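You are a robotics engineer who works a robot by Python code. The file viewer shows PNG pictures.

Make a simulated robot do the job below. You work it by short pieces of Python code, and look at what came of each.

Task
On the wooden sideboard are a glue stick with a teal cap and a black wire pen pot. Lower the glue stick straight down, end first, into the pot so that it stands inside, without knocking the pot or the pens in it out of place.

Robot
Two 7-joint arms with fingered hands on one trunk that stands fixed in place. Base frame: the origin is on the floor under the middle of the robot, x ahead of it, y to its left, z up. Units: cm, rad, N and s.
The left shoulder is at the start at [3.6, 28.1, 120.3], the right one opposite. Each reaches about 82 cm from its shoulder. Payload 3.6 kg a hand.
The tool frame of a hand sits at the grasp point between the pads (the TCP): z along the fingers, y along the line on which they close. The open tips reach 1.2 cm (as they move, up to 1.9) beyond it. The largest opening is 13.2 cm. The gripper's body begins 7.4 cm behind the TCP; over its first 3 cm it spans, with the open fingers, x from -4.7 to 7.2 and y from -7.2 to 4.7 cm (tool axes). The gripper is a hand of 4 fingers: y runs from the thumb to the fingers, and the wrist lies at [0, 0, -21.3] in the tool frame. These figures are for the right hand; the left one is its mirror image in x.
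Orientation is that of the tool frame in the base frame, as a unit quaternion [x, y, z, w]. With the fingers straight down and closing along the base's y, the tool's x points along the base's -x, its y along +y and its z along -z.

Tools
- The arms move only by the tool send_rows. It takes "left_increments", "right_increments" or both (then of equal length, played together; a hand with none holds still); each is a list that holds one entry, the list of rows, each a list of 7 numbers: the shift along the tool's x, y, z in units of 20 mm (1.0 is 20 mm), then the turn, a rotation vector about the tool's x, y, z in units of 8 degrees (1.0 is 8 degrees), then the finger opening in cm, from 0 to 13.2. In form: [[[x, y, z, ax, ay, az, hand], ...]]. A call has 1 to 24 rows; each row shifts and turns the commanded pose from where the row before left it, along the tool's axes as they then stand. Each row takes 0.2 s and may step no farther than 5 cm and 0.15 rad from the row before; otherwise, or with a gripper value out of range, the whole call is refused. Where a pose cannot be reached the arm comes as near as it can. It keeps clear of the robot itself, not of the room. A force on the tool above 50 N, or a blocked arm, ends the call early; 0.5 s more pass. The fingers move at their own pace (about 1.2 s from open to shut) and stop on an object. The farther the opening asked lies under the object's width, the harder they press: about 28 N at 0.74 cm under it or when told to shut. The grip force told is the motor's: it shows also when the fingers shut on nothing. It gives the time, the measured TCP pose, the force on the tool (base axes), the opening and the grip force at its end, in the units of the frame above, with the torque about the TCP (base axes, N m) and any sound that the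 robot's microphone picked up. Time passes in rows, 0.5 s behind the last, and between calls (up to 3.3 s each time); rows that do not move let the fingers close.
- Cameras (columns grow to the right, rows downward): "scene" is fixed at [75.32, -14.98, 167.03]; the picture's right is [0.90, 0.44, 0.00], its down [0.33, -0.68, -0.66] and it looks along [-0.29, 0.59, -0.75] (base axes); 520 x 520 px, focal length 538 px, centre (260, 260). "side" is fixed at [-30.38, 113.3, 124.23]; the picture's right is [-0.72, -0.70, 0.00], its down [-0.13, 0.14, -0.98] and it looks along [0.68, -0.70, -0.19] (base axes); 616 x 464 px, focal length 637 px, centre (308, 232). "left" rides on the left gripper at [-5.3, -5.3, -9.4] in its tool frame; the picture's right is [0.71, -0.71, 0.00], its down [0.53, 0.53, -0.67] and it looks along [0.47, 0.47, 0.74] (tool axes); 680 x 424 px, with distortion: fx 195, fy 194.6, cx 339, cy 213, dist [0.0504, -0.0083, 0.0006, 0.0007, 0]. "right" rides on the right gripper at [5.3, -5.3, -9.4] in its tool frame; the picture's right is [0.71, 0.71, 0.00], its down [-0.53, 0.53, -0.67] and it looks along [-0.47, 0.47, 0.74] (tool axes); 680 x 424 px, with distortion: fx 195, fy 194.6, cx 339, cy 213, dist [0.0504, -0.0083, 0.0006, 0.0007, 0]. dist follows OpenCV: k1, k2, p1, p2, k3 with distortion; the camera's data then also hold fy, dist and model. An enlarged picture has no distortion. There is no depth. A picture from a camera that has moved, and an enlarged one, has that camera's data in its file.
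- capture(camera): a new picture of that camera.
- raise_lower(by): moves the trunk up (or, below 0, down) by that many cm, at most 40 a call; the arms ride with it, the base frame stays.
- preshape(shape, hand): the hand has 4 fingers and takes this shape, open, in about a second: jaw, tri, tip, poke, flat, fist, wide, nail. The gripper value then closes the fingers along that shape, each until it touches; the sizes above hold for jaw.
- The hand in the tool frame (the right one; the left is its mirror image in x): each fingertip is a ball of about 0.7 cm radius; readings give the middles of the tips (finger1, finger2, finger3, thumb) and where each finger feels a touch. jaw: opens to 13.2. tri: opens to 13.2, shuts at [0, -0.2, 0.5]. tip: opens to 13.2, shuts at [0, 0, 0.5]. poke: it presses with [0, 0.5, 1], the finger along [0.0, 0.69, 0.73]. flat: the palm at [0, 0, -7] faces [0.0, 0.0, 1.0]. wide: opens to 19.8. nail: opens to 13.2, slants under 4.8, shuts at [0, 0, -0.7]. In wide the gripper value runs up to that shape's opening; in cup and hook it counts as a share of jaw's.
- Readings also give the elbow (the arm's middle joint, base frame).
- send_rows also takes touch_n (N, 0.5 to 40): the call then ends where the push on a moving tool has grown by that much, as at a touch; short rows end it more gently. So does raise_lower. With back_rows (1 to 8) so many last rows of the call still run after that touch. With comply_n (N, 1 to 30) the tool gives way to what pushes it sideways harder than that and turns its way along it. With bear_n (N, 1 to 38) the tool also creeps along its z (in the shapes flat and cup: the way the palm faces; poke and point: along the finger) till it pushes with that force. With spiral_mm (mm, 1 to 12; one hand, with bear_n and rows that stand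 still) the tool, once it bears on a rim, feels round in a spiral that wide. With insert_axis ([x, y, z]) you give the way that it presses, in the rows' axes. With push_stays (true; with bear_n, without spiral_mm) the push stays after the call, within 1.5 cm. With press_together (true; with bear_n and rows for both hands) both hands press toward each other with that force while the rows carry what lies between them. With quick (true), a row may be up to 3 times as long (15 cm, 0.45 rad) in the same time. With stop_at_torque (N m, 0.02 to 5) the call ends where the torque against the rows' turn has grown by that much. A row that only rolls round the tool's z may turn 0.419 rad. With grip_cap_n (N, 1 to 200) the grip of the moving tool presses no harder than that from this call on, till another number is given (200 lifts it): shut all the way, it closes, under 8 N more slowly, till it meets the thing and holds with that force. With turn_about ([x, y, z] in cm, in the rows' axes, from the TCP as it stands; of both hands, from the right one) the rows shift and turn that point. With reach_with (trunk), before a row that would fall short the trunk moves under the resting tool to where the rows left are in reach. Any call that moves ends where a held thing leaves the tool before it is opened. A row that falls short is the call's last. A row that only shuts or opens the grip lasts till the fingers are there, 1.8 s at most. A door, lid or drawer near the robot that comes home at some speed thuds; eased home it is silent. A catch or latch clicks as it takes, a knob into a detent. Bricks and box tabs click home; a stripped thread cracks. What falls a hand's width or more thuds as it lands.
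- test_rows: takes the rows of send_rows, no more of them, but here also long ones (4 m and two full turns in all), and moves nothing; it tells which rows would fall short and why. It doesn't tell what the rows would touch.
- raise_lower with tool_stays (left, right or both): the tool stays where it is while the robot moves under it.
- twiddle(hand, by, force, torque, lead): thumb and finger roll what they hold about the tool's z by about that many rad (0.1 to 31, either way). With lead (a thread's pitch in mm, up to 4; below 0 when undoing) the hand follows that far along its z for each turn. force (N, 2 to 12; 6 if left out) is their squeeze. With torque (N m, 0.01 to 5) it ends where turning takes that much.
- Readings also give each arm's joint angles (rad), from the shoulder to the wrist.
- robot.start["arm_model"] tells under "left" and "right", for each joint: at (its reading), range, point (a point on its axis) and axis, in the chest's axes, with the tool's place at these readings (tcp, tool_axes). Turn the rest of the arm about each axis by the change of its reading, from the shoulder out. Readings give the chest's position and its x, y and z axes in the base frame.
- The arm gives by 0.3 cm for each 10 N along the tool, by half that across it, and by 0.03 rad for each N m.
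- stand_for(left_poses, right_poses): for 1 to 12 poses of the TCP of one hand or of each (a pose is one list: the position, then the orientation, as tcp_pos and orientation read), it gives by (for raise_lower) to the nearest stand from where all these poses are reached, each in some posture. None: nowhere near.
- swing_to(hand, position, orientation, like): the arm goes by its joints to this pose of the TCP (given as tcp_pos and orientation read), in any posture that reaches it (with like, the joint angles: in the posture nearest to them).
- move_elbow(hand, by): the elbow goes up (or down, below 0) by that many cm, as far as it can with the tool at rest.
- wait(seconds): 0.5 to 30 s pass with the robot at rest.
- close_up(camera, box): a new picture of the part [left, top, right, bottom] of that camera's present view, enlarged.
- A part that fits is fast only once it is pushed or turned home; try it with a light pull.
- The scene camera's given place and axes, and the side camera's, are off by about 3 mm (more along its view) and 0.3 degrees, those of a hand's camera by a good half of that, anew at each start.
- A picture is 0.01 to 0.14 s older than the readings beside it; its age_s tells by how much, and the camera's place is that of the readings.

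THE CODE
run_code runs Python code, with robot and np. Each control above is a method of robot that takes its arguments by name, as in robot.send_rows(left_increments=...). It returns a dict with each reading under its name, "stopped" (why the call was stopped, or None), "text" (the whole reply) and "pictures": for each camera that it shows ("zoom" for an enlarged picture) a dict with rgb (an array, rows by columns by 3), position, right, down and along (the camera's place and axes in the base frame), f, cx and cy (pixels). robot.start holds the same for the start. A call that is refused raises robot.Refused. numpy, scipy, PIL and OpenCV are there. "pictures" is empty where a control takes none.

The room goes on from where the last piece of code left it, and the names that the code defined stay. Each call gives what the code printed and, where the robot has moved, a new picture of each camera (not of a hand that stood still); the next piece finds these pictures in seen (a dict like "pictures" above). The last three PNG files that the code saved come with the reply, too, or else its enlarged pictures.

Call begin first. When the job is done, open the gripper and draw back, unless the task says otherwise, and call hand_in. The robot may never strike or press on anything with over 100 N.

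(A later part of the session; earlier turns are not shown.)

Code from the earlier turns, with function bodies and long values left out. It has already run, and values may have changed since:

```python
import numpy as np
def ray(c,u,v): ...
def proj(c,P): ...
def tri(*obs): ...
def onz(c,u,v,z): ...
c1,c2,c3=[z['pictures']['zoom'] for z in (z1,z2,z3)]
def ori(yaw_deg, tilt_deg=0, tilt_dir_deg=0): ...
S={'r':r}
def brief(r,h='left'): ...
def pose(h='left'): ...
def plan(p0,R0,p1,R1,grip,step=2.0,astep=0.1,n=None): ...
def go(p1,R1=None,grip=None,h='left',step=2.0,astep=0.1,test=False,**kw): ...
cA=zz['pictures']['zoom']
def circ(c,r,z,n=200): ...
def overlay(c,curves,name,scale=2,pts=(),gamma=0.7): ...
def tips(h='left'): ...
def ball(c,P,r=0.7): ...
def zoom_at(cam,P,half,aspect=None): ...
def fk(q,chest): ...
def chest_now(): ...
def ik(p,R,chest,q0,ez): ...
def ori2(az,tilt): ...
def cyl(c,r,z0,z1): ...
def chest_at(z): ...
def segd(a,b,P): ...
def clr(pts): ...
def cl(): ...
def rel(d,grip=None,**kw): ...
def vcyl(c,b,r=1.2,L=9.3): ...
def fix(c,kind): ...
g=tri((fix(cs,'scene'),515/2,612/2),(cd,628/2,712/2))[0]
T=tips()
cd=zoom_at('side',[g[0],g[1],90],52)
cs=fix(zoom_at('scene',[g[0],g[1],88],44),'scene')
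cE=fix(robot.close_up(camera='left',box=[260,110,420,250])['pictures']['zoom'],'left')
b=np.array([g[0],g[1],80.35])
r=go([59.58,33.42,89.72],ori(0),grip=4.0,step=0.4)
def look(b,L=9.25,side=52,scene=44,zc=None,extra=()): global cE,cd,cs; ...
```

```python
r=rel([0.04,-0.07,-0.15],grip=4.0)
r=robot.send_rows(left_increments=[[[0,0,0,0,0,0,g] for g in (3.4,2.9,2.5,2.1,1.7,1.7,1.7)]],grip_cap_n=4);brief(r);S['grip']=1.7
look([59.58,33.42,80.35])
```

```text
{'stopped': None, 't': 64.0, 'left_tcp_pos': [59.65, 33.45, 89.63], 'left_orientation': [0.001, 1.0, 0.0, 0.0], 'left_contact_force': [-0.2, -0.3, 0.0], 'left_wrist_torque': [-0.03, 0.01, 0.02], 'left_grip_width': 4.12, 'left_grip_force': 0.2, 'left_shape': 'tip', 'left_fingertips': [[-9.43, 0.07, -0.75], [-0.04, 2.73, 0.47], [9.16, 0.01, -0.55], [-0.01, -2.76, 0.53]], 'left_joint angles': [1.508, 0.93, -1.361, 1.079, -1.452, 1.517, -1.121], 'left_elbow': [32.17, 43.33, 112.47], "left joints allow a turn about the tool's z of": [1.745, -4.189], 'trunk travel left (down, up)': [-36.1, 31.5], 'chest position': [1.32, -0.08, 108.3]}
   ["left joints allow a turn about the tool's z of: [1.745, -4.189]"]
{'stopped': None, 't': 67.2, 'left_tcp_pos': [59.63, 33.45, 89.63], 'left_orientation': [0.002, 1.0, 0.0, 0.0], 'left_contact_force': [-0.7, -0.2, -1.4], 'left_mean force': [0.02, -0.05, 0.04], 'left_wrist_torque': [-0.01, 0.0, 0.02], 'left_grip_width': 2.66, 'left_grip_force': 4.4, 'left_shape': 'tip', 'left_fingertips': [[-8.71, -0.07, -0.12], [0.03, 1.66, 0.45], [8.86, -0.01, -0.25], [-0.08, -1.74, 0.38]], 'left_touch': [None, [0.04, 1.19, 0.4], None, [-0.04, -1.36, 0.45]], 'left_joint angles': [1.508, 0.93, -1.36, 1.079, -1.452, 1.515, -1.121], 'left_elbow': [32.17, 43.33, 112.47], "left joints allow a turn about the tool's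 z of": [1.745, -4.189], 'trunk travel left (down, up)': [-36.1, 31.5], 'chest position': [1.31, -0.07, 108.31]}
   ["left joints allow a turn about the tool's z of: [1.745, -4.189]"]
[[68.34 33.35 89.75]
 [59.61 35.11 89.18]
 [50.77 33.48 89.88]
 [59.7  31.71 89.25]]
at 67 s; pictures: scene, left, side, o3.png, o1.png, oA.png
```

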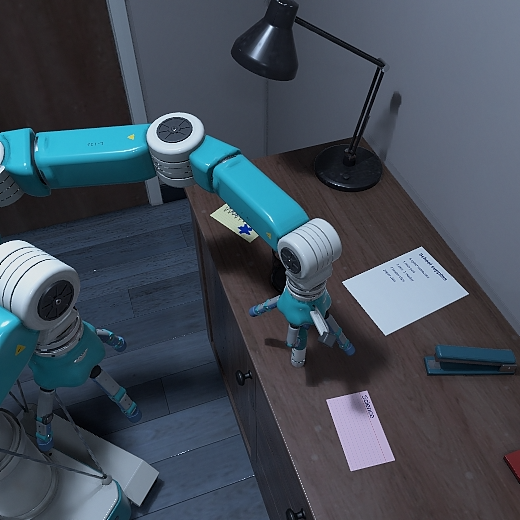

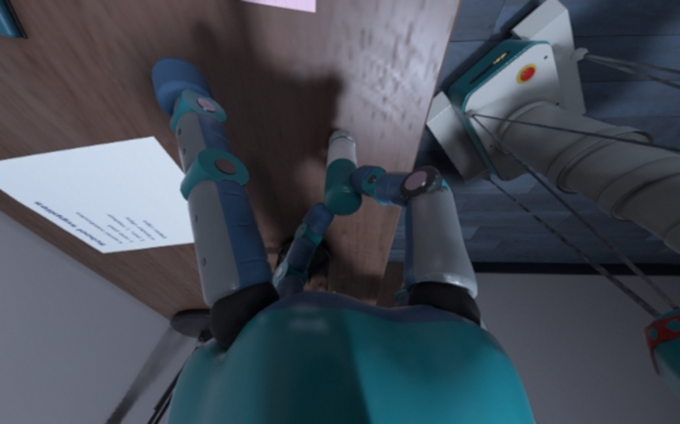

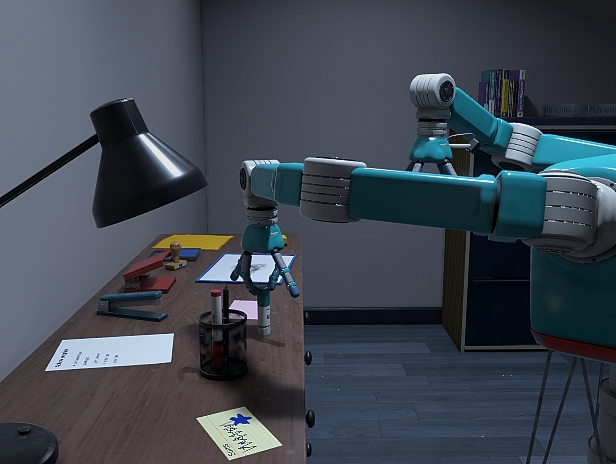

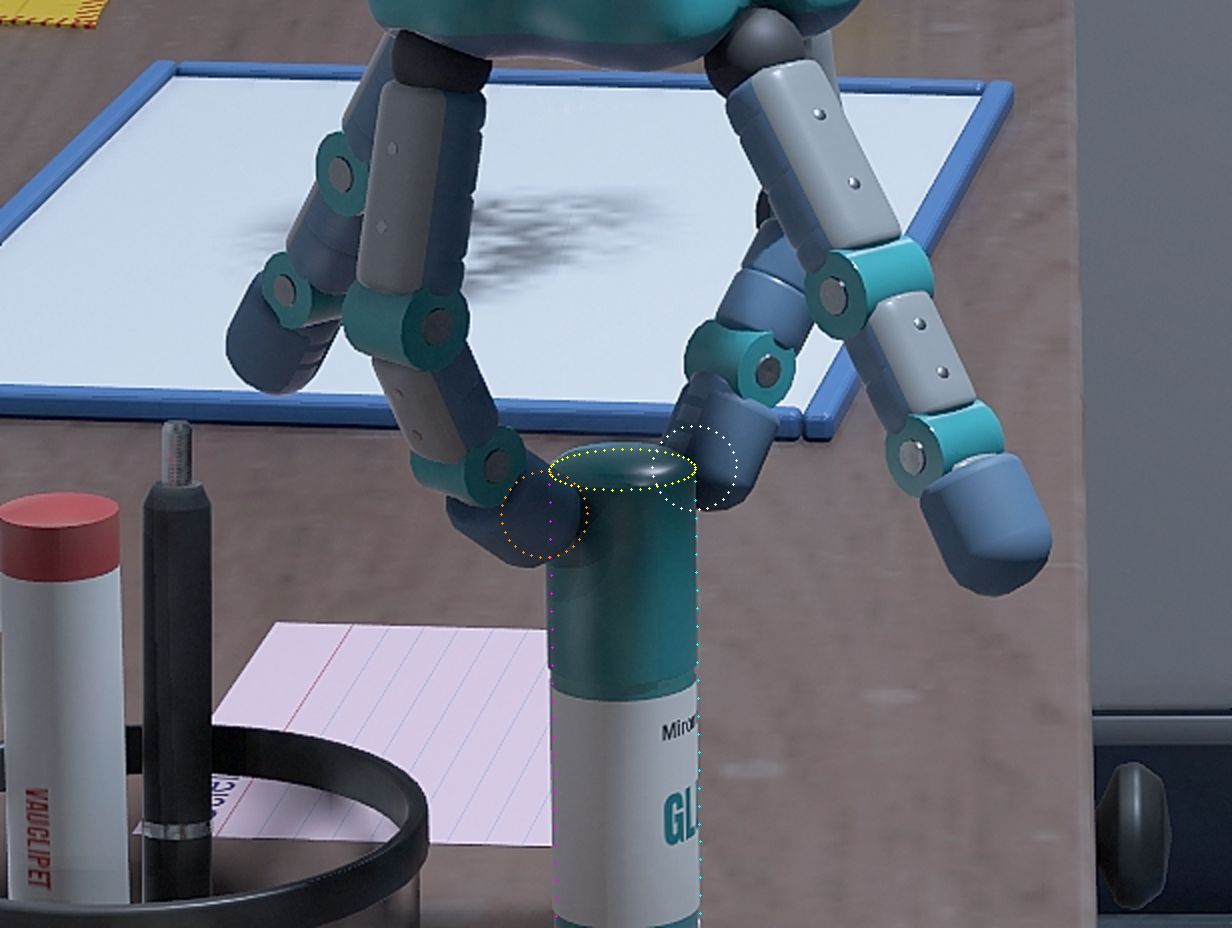

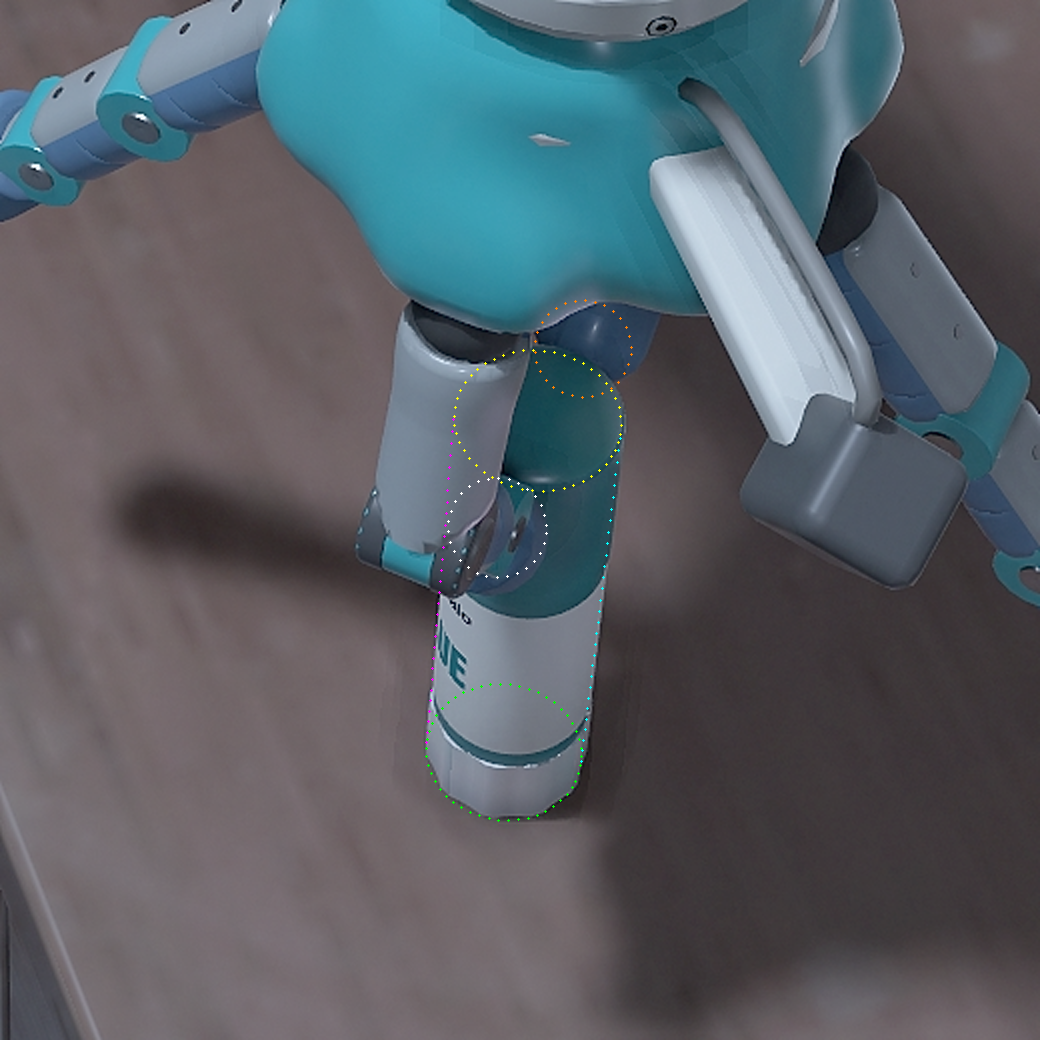

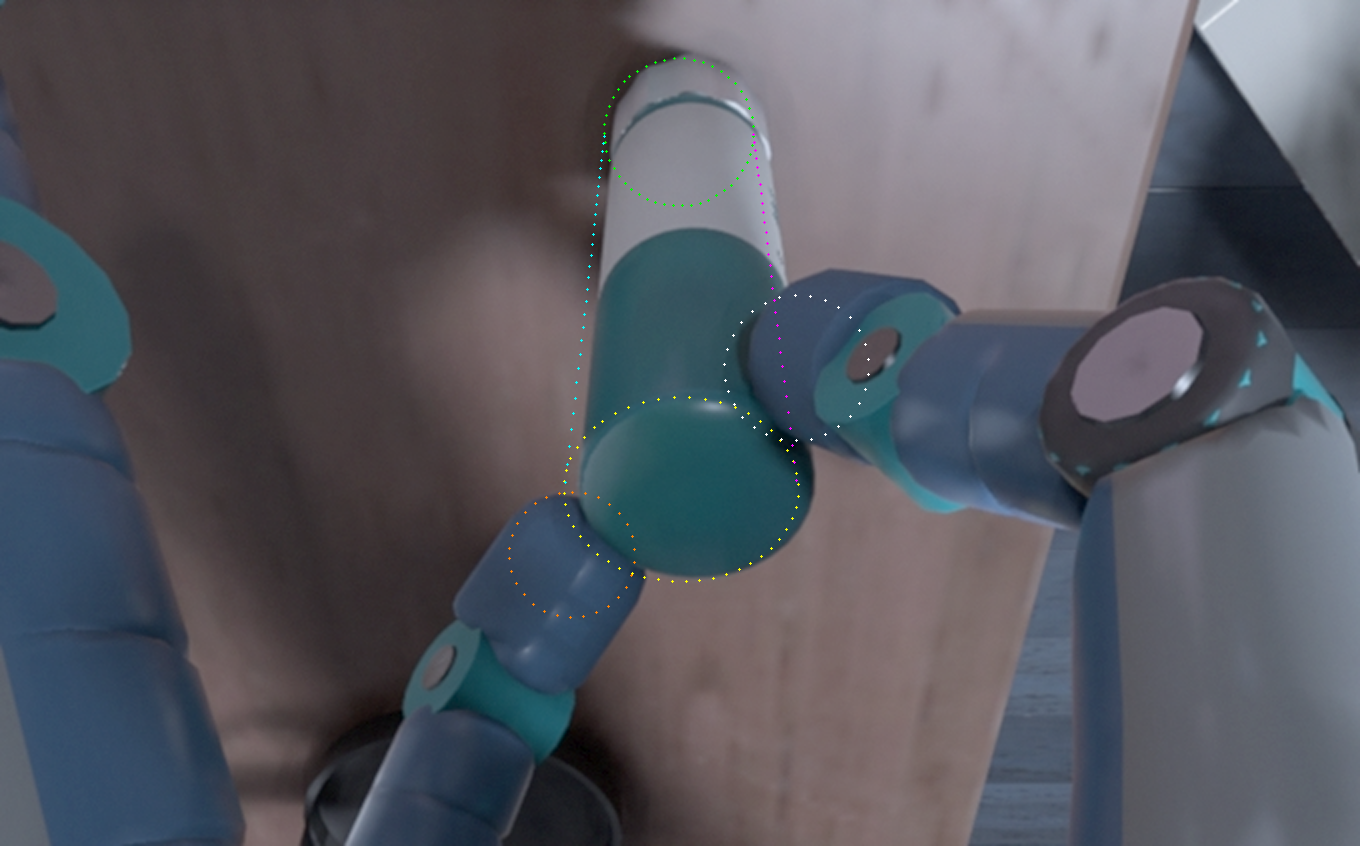

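```python
r=rel([0,0,1.0],step=0.25)
r=robot.wait(seconds=4);brief(r)
look(pose()[0]-[0.03,0.03,9.28],zc=86,side=55,scene=44)
```

```text
{'stopped': None, 't': 68.4, 'left_tcp_pos': [59.51, 33.4, 90.67], 'left_orientation': [0.001, 1.0, 0.0, 0.0], 'left_contact_force': [-0.5, 0.3, 0.1], 'left_wrist_torque': [-0.02, 0.02, -0.05], 'left_grip_width': 2.66, 'left_grip_force': 3.9, 'left_shape': 'tip', 'left_fingertips': [[-8.94, -0.02, -0.41], [0.03, 1.66, 0.45], [8.86, -0.01, -0.25], [-0.08, -1.74, 0.38]], 'left_touch': [None, [0.1, 1.21, 0.37], None, [-0.2, -1.22, 0.37]], 'left_joint angles': [1.522, 0.939, -1.356, 1.082, -1.447, 1.532, -1.121], 'left_elbow': [32.04, 43.49, 112.79], "left joints allow a turn about the tool's z of": [1.745, -4.189], 'trunk travel left (down, up)': [-36.1, 31.5], 'chest position': [1.31, -0.07, 108.31]}
   ["left joints allow a turn about the tool's z of: [1.745, -4.189]"]
{'stopped': None, 't': 72.4, 'left_tcp_pos': [59.51, 33.4, 90.66], 'left_orientation': [0.002, 1.0, 0.0, 0.0], 'left_contact_force': [-0.1, -0.3, -1.5], 'left_mean force': [-0.05, -0.02, -0.32], 'left_wrist_torque': [-0.03, -0.03, 0.05], 'left_grip_width': 2.66, 'left_grip_force': 4.3, 'left_shape': 'tip', 'left_fingertips': [[-8.94, -0.02, -0.41], [0.03, 1.66, 0.45], [8.86, -0.01, -0.25], [-0.08, -1.74, 0.38]], 'left_touch': [None, [0.09, 1.17, 0.32], None, [-0.16, -1.34, 0.4]], 'left_joint angles': [1.522, 0.937, -1.356, 1.082, -1.447, 1.534, -1.121], 'left_elbow': [32.04, 43.49, 112.79], 'trunk travel left (down, up)': [-36.1, 31.5], 'chest position': [1.31, -0.07, 108.31]}
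[[68.45 33.34 91.07]
 [59.49 35.06 90.21]
 [50.65 33.43 90.91]
 [59.58 31.66 90.28]]
at 72 s; pictures: scene, left, side, o3.png, o1.png, oA.png
```

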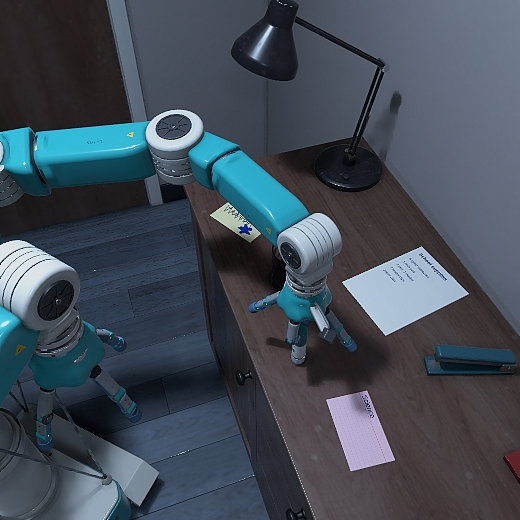

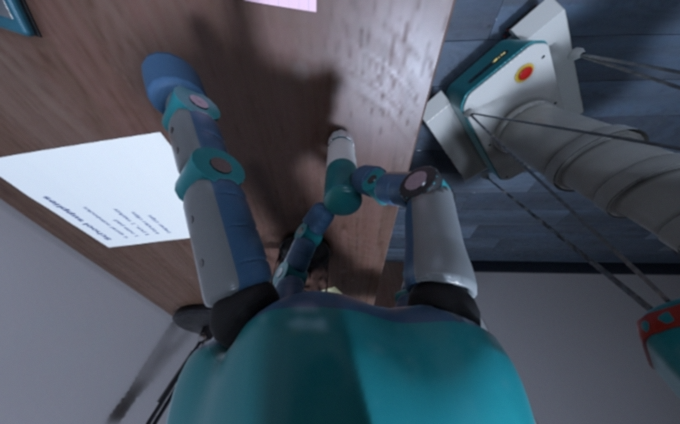

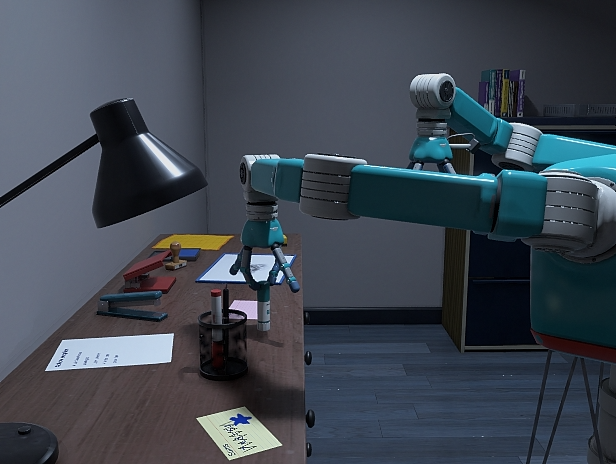

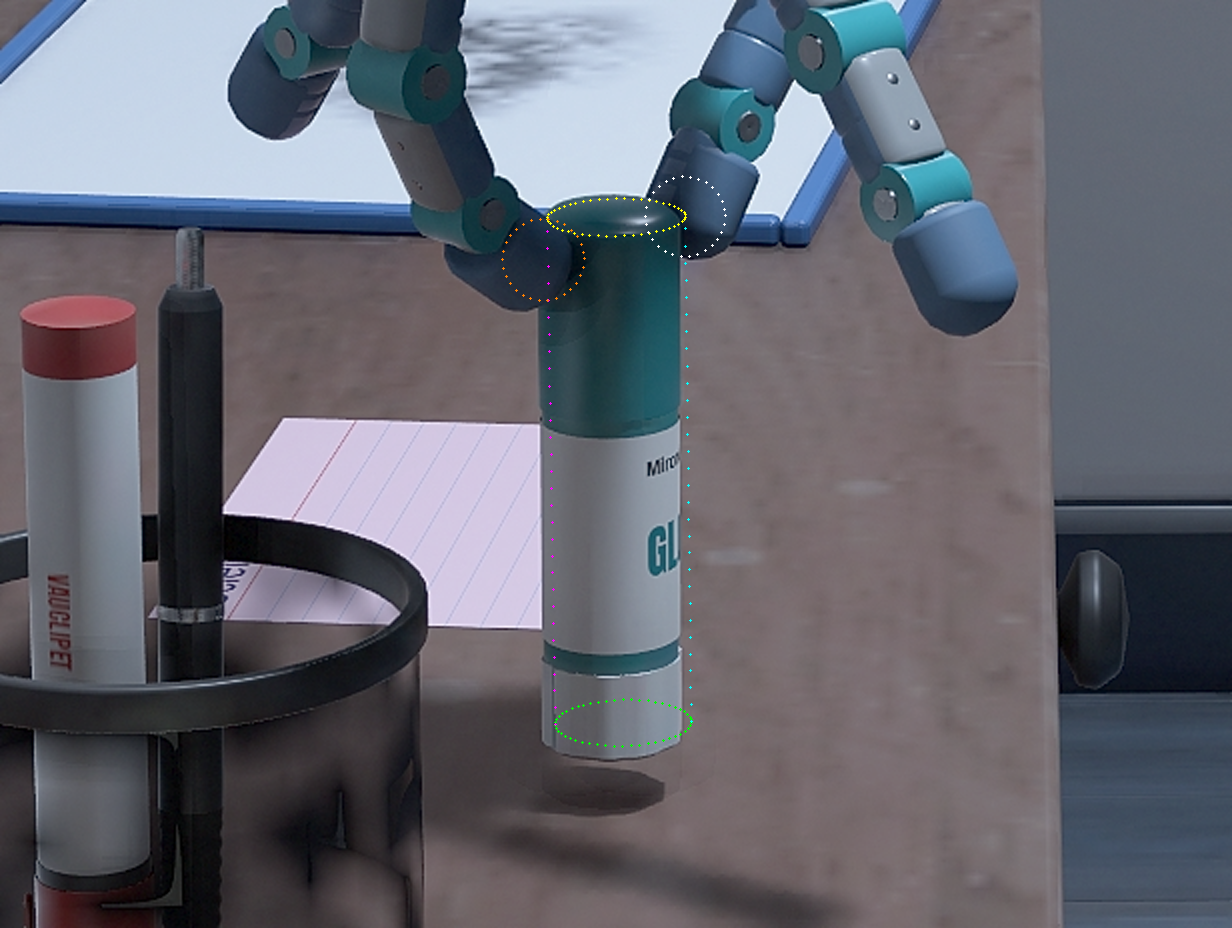

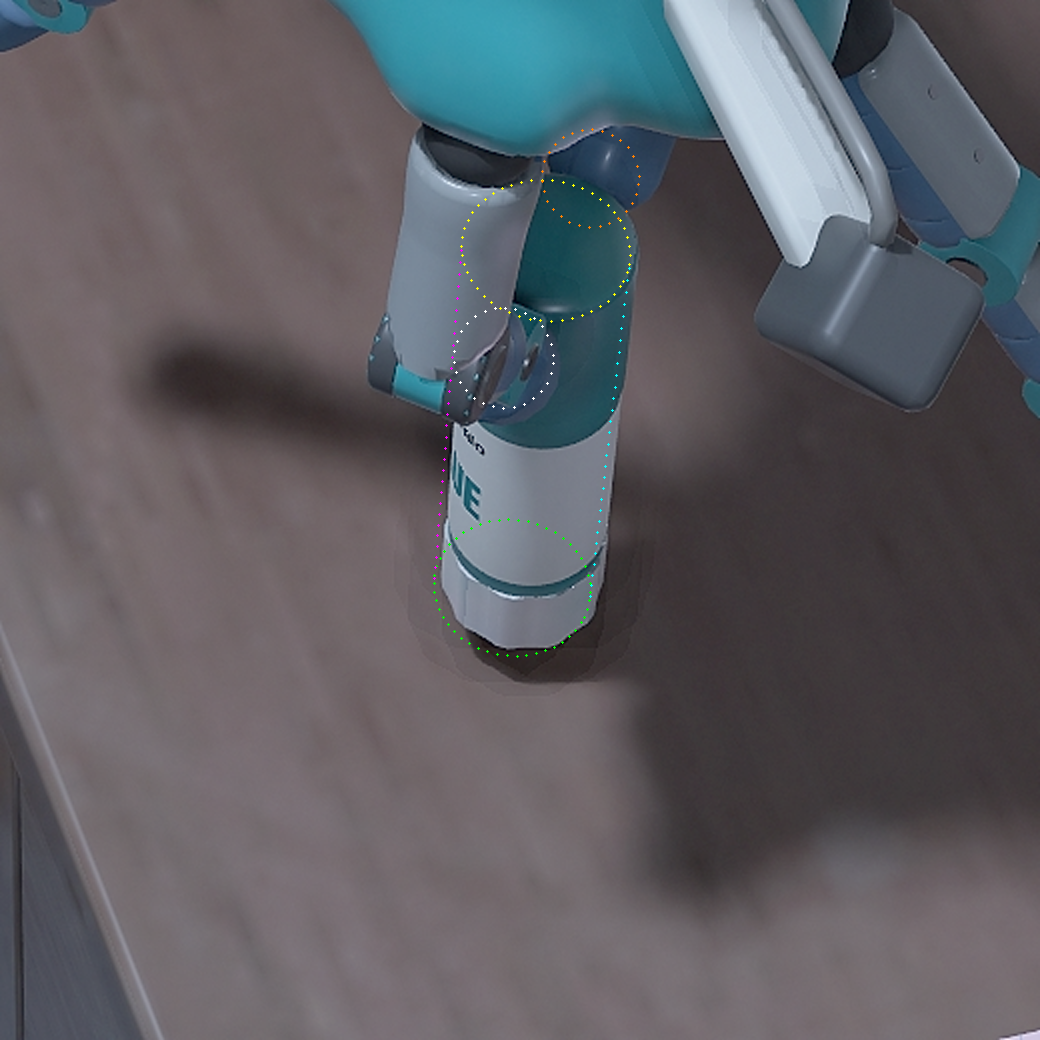

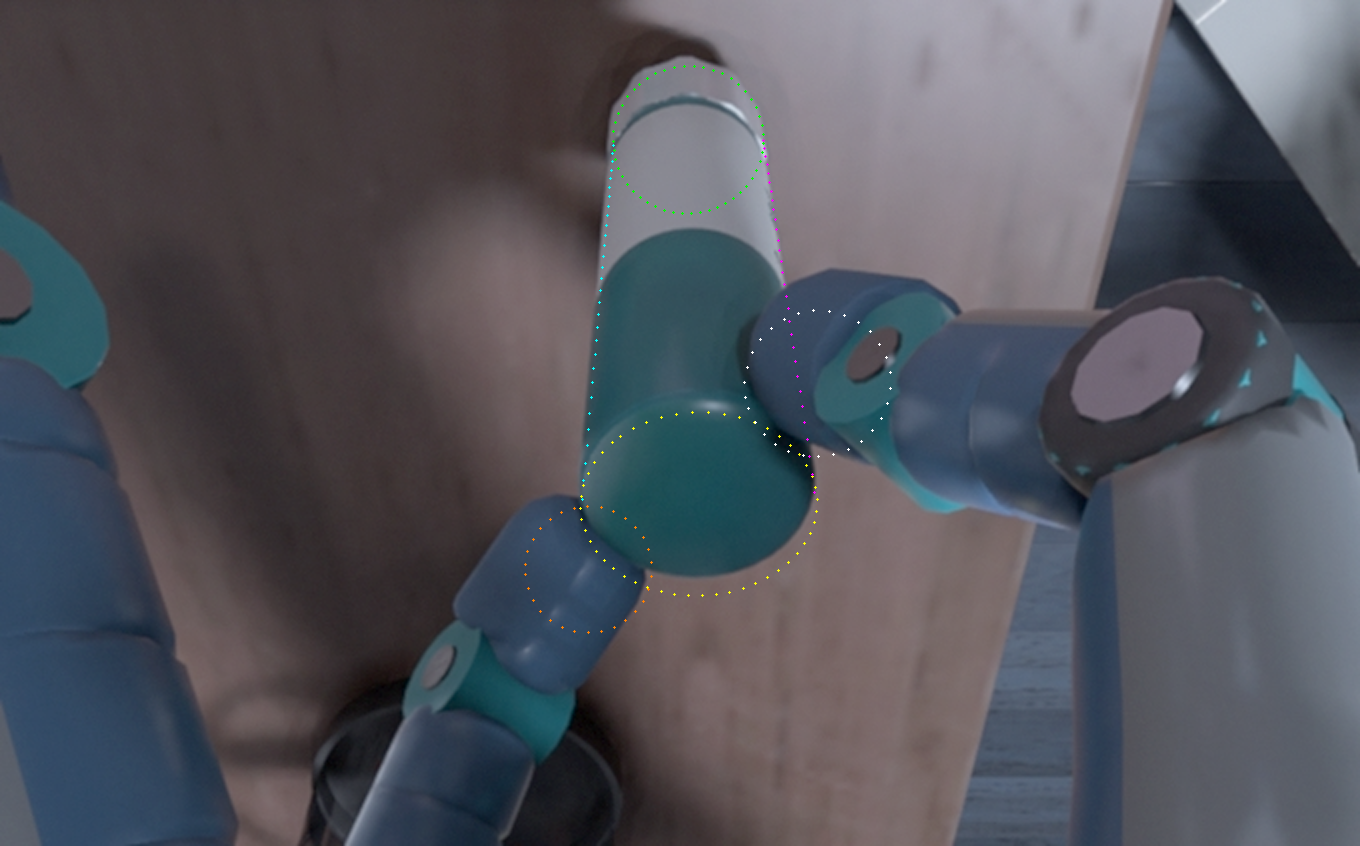

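```python
c1f=fix(c1,'scene');cAf=fix(cA,'left')
print('marker top',tri((c1f,316,97),(c3,277,123)),onz(cAf,245,262,94.05))
print('marker bottom',tri((c1f,301,352),(c3,285,378)))
print('pen top',tri((c1f,303,146),(c3,311,99)),onz(cAf,292,172,94.6))
print('pen tip',tri((c1f,273,386),(c3,312,376)))
print('pot rim c',tri((c1f,266,170),(c3,299,213)),onz(cAf,289,246,89.8))
r=go([58,34.5,99],ori(0),step=1.0)
r=go([49.4,43,105.5],ori(0),step=1.2)
r=go([49.4,50.25,105.5],ori(0),step=1.0)
pc=np.array([50.85,50.3])
def potc(): return [circ(pc,4.1,89.85),circ(pc,3.8,89.85)]
def look2(zc=None,side=75,scene=62,box=[240,20,460,260]):
    global cd,cs,cE
    T=tips();b=pose()[0]-[0,0,9.4];print('bottom',b)
    zc=(b[2]+88)/2+2 if zc is None else zc
    cd=zoom_at('side',[pc[0],pc[1],zc],side)
    cs=fix(zoom_at('scene',[pc[0],pc[1],zc],scene),'scene')
    cE=fix(robot.close_up(camera='left',box=box)['pictures']['zoom'],'left')
    for c,n in ((cd,'o3.png'),(cs,'o1.png'),(cE,'oA.png')): overlay(c,vcyl(c,b,L=9.35)+potc()+[circ(b,1.2,80.5)],n)
look2(zc=95,side=100)
```

```text
marker top (array([52.33, 50.47, 94.  ]), [0.01, 0.01]) [52.25 50.21 94.05]
marker bottom (array([52.44, 50.5 , 80.83]), [0.13, 0.13])
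pen top (array([52.98, 47.83, 94.54]), [0.02, 0.02]) [52.84 47.67 94.6 ]
pen tip (array([52.13, 48.96, 80.53]), [0.04, 0.04])
pot rim c (array([50.8 , 50.46, 89.77]), [0.01, 0.01]) [50.98 49.9  89.8 ]
{'stopped': None, 't': 74.6, 'left_tcp_pos': [57.99, 34.44, 99.01], 'left_orientation': [0.001, 1.0, 0.0, 0.0], 'left_contact_force': [0.3, 0.6, -0.2], 'left_wrist_torque': [-0.02, 0.0, 0.0], 'left_grip_width': 2.66, 'left_grip_force': 4.0, 'left_shape': 'tip', 'left_fingertips': [[-8.94, -0.02, -0.41], [0.03, 1.66, 0.45], [8.86, -0.01, -0.25], [-0.08, -1.74, 0.38]], 'left_touch': [None, [0.06, 1.12, 0.42], None, [-0.04, -1.32, 0.48]], 'left_joint angles': [1.639, 1.019, -1.316, 1.119, -1.401, 1.682, -1.119], 'left_elbow': [30.96, 44.21, 116.78], "left joints allow a turn about the tool's z of": [1.745, -4.189], 'trunk travel left (down, up)': [-35.5, 32.1], 'chest position': [1.29, -0.07, 108.31]}
   ["left joints allow a turn about the tool's z of: [1.745, -4.189]"]
{'stopped': None, 't': 77.4, 'left_tcp_pos': [49.41, 43.13, 105.43], 'left_orientation': [0.001, 1.0, 0.0, 0.0], 'left_contact_force': [-0.3, -0.1, -0.4], 'left_wrist_torque': [0.0, -0.04, -0.01], 'left_grip_width': 2.67, 'left_grip_force': 3.8, 'left_shape': 'tip', 'left_fingertips': [[-8.94, -0.02, -0.41], [0.03, 1.66, 0.45], [8.86, -0.01, -0.25], [-0.08, -1.74, 0.38]], 'left_touch': [None, [0.04, 1.17, 0.4], None, [-0.03, -1.25, 0.38]], 'left_joint angles': [1.655, 1.388, -1.246, 1.421, -1.321, 1.803, -1.145], 'left_elbow': [22.84, 52.11, 119.7], "left joints allow a turn about the tool's z of": [1.745, -4.189], 'trunk travel left (down, up)': [-35.5, 32.1], 'chest position': [1.29, -0.07, 108.31]}
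   ["left joints allow a turn about the tool's z of: [1.745, -4.189]"]
{'stopped': None, 't': 79.4, 'left_tcp_pos': [49.31, 50.24, 105.34], 'left_orientation': [-0.003, 1.0, -0.001, 0.001], 'left_contact_force': [-0.2, -0.4, 0.0], 'left_wrist_torque': [0.03, 0.0, 0.01], 'left_grip_width': 2.69, 'left_grip_force': 3.6, 'left_shape': 'tip', 'left_fingertips': [[-8.94, -0.02, -0.41], [0.03, 1.66, 0.45], [8.86, -0.01, -0.25], [-0.08, -1.74, 0.38]], 'left_touch': [None, [0.11, 1.2, 0.39], None, [-0.04, -1.3, 0.44]], 'left_joint angles': [1.611, 1.435, -1.218, 1.253, -1.377, 1.838, -1.358], 'left_elbow': [21.57, 52.76, 118.72], "left joints allow a turn about the tool's z of": [1.571, -4.363], 'trunk travel left (down, up)': [-35.5, 32.1], 'chest position': [1.33, -0.06, 108.05]}
   ["left joints allow a turn about the tool's z of: [1.571, -4.363]"]
bottom [49.31 50.24 95.94]
at 79 s; pictures: scene, left, side, o3.png, o1.png, oA.png
```

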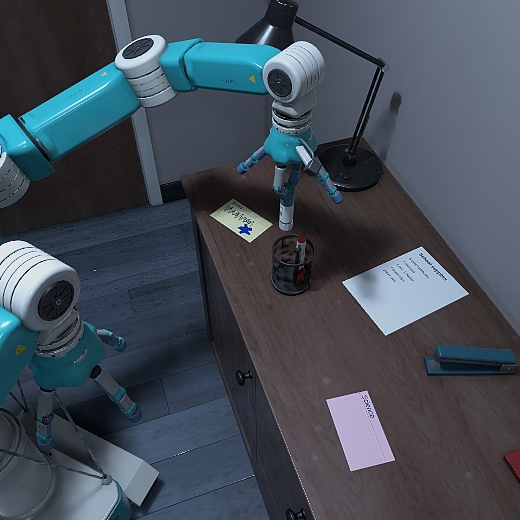

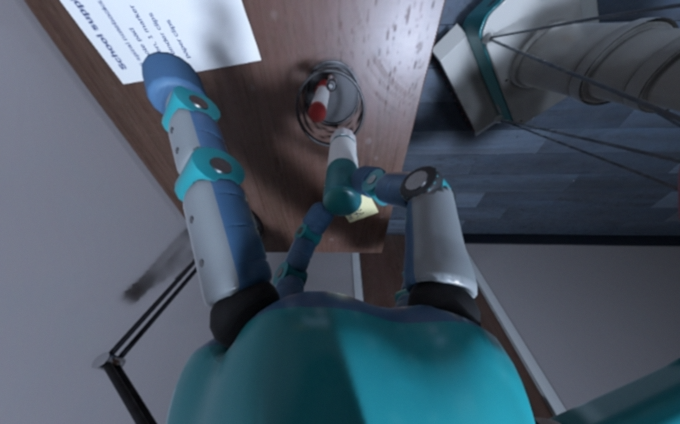

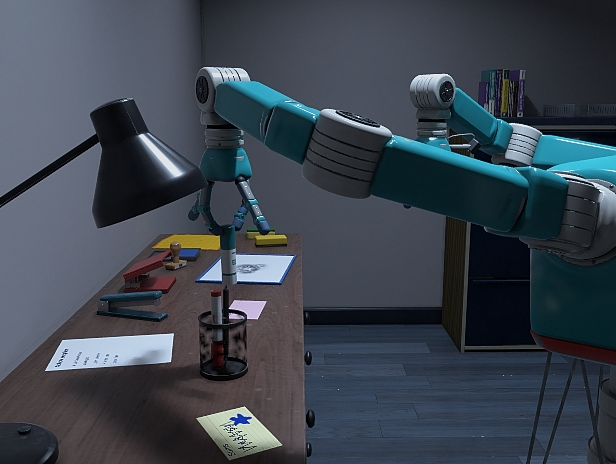

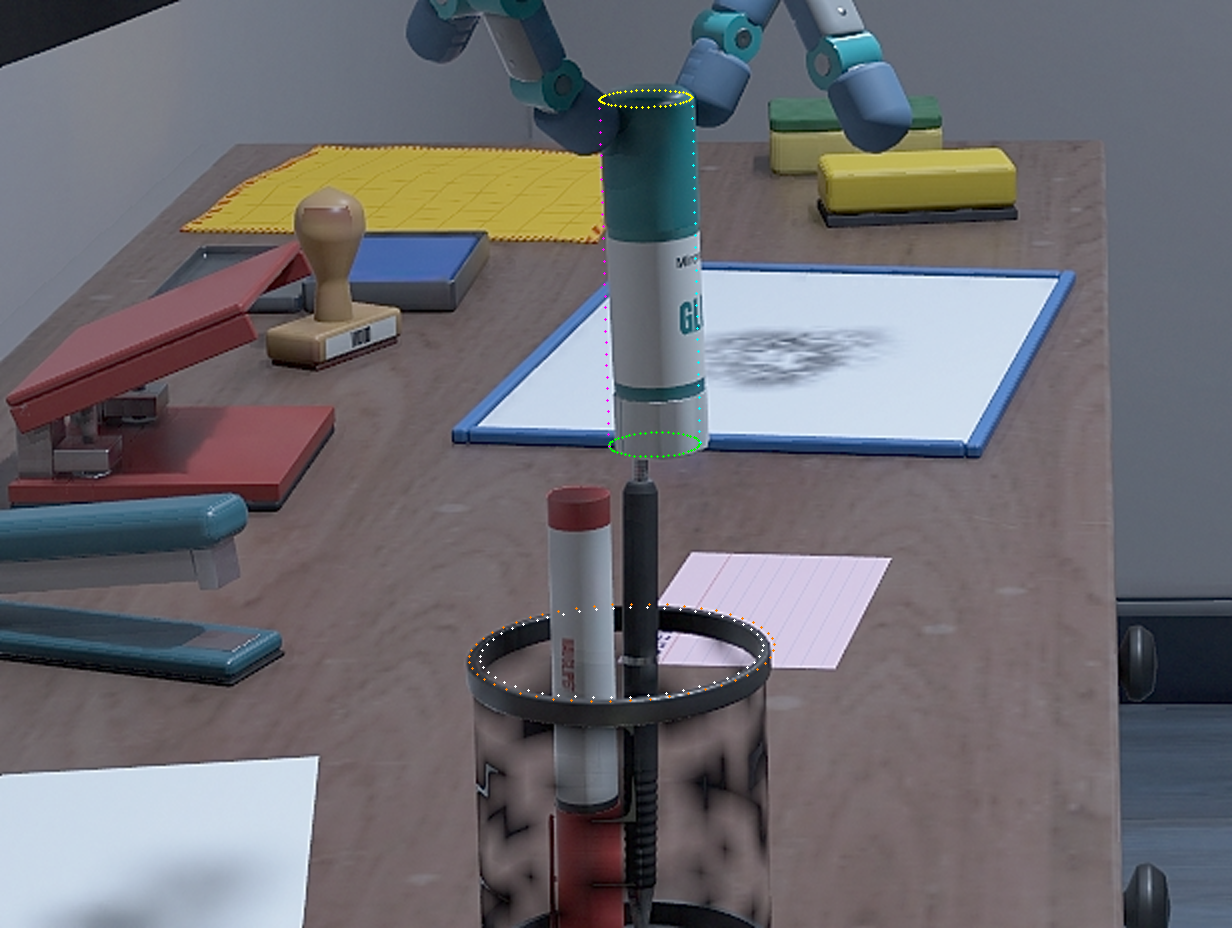

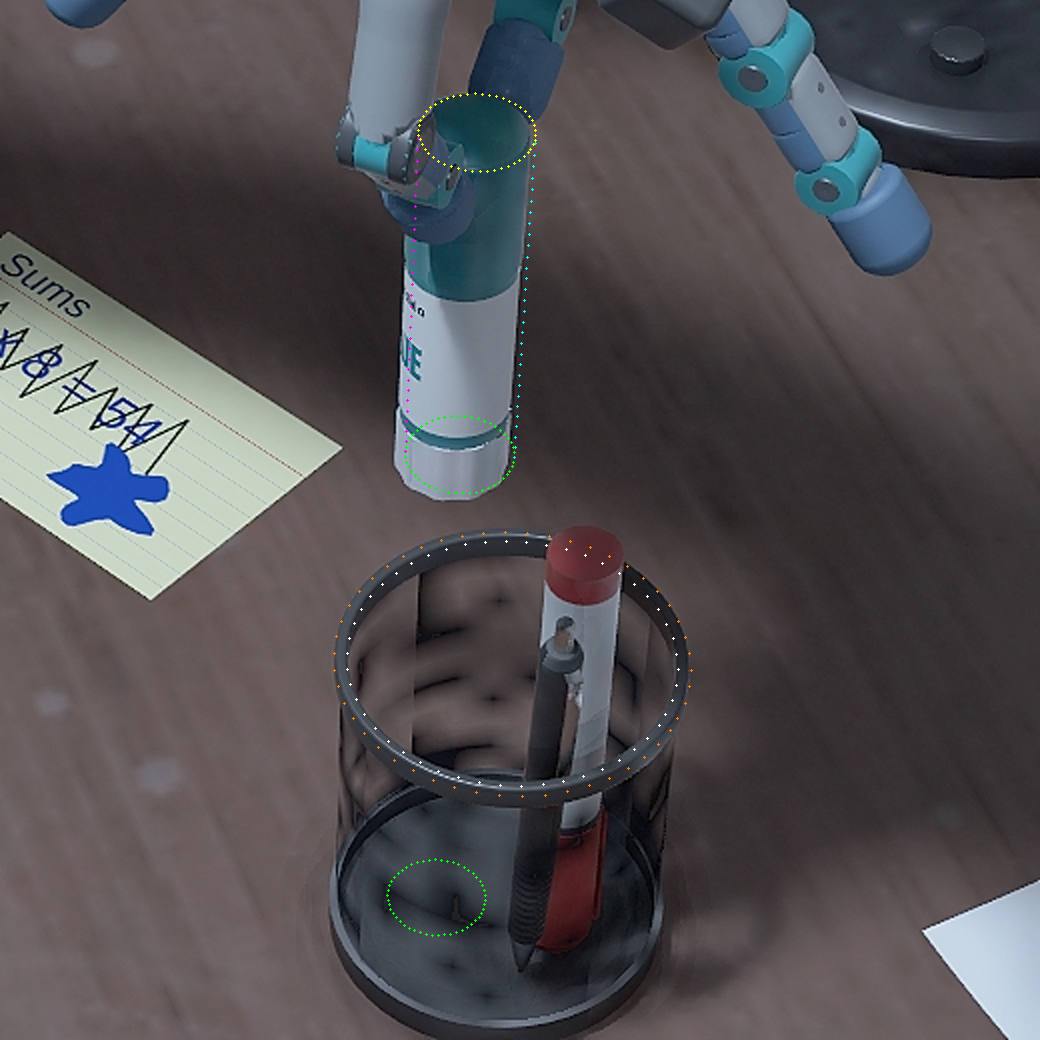

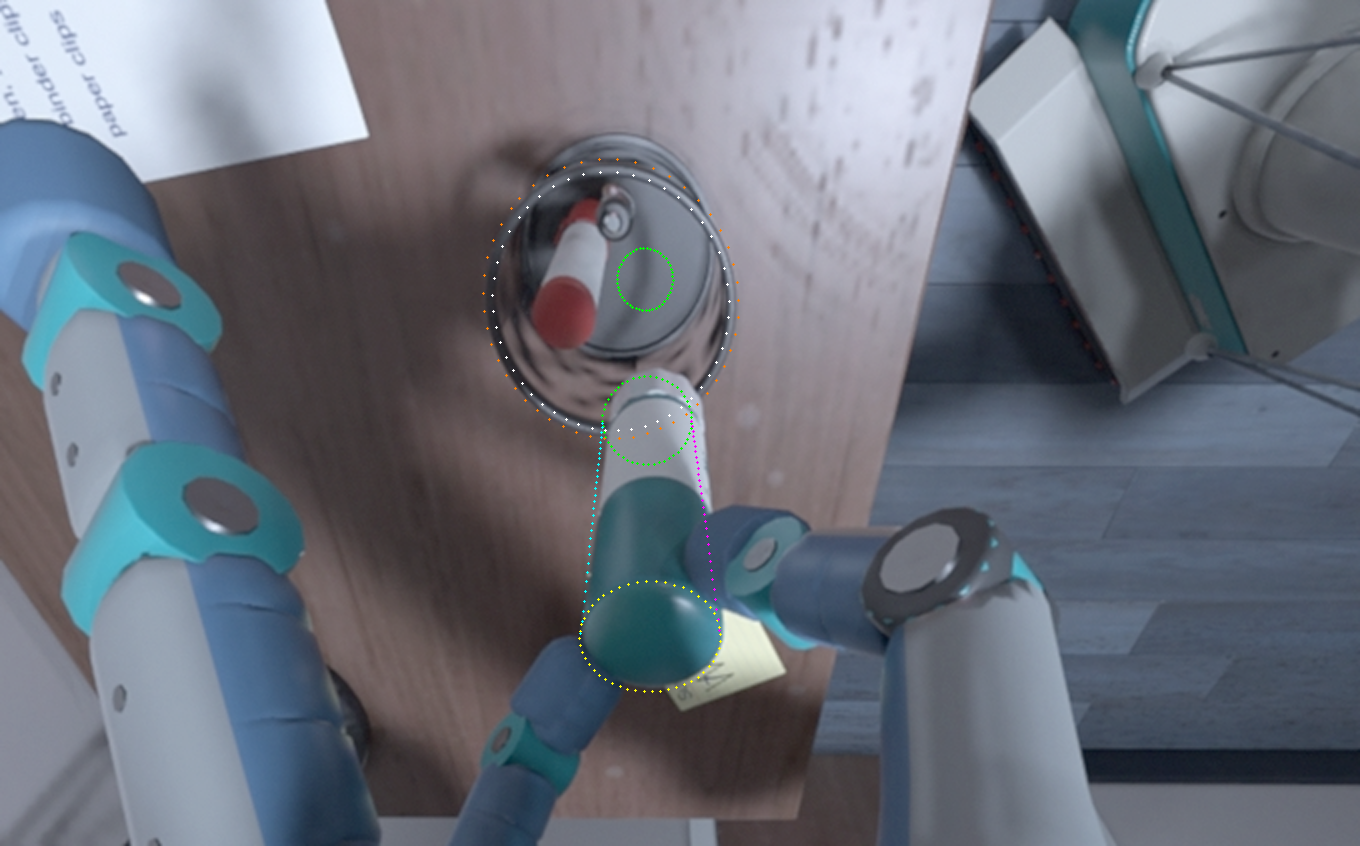

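```python
pc=np.array([50.85,50.35])
r=go([49.5,50.33,104],ori(0),step=0.5)
r=go([49.5,50.33,98.5],ori(0),step=0.6,touch_n=2)
look2(zc=91,side=80,scene=55)
```

```text
{'stopped': None, 't': 80.4, 'left_tcp_pos': [49.55, 50.29, 104.11], 'left_orientation': [0.002, 1.0, -0.001, 0.001], 'left_contact_force': [0.1, -1.0, -0.6], 'left_wrist_torque': [0.02, 0.02, 0.01], 'left_grip_width': 2.69, 'left_grip_force': 4.0, 'left_shape': 'tip', 'left_fingertips': [[-8.94, -0.02, -0.41], [0.03, 1.66, 0.45], [8.86, -0.01, -0.25], [-0.08, -1.74, 0.38]], 'left_touch': [None, [0.13, 1.21, 0.46], None, [-0.12, -1.34, 0.38]], 'left_joint angles': [1.583, 1.435, -1.22, 1.265, -1.377, 1.808, -1.367], 'left_elbow': [21.35, 52.92, 118.17], "left joints allow a turn about the tool's z of": [1.571, -4.363], 'trunk travel left (down, up)': [-35.5, 32.1], 'chest position': [1.33, -0.06, 108.05]}
   ["left joints allow a turn about the tool's z of: [1.571, -4.363]"]
{'stopped': None, 't': 83.1, 'left_tcp_pos': [49.42, 50.26, 98.48], 'left_orientation': [0.002, 1.0, -0.001, 0.001], 'left_contact_force': [0.1, 0.3, -0.6], 'left_wrist_torque': [-0.01, -0.01, 0.03], 'left_grip_width': 2.67, 'left_grip_force': 4.0, 'left_shape': 'tip', 'left_fingertips': [[-8.94, -0.02, -0.41], [0.03, 1.66, 0.45], [8.86, -0.01, -0.25], [-0.08, -1.74, 0.38]], 'left_touch': [None, [0.07, 1.16, 0.42], None, [-0.08, -1.28, 0.47]], 'left_joint angles': [1.464, 1.457, -1.232, 1.353, -1.381, 1.676, -1.34], 'left_elbow': [20.88, 54.16, 116.43], "left joints allow a turn about the tool's z of": [1.571, -4.363], 'trunk travel left (down, up)': [-35.5, 32.1], 'chest position': [1.34, -0.08, 108.05]}
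   ["left joints allow a turn about the tool's z of: [1.571, -4.363]"]
bottom [49.42 50.26 89.08]
at 83 s; pictures: scene, left, side, o3.png, o1.png, oA.png
```

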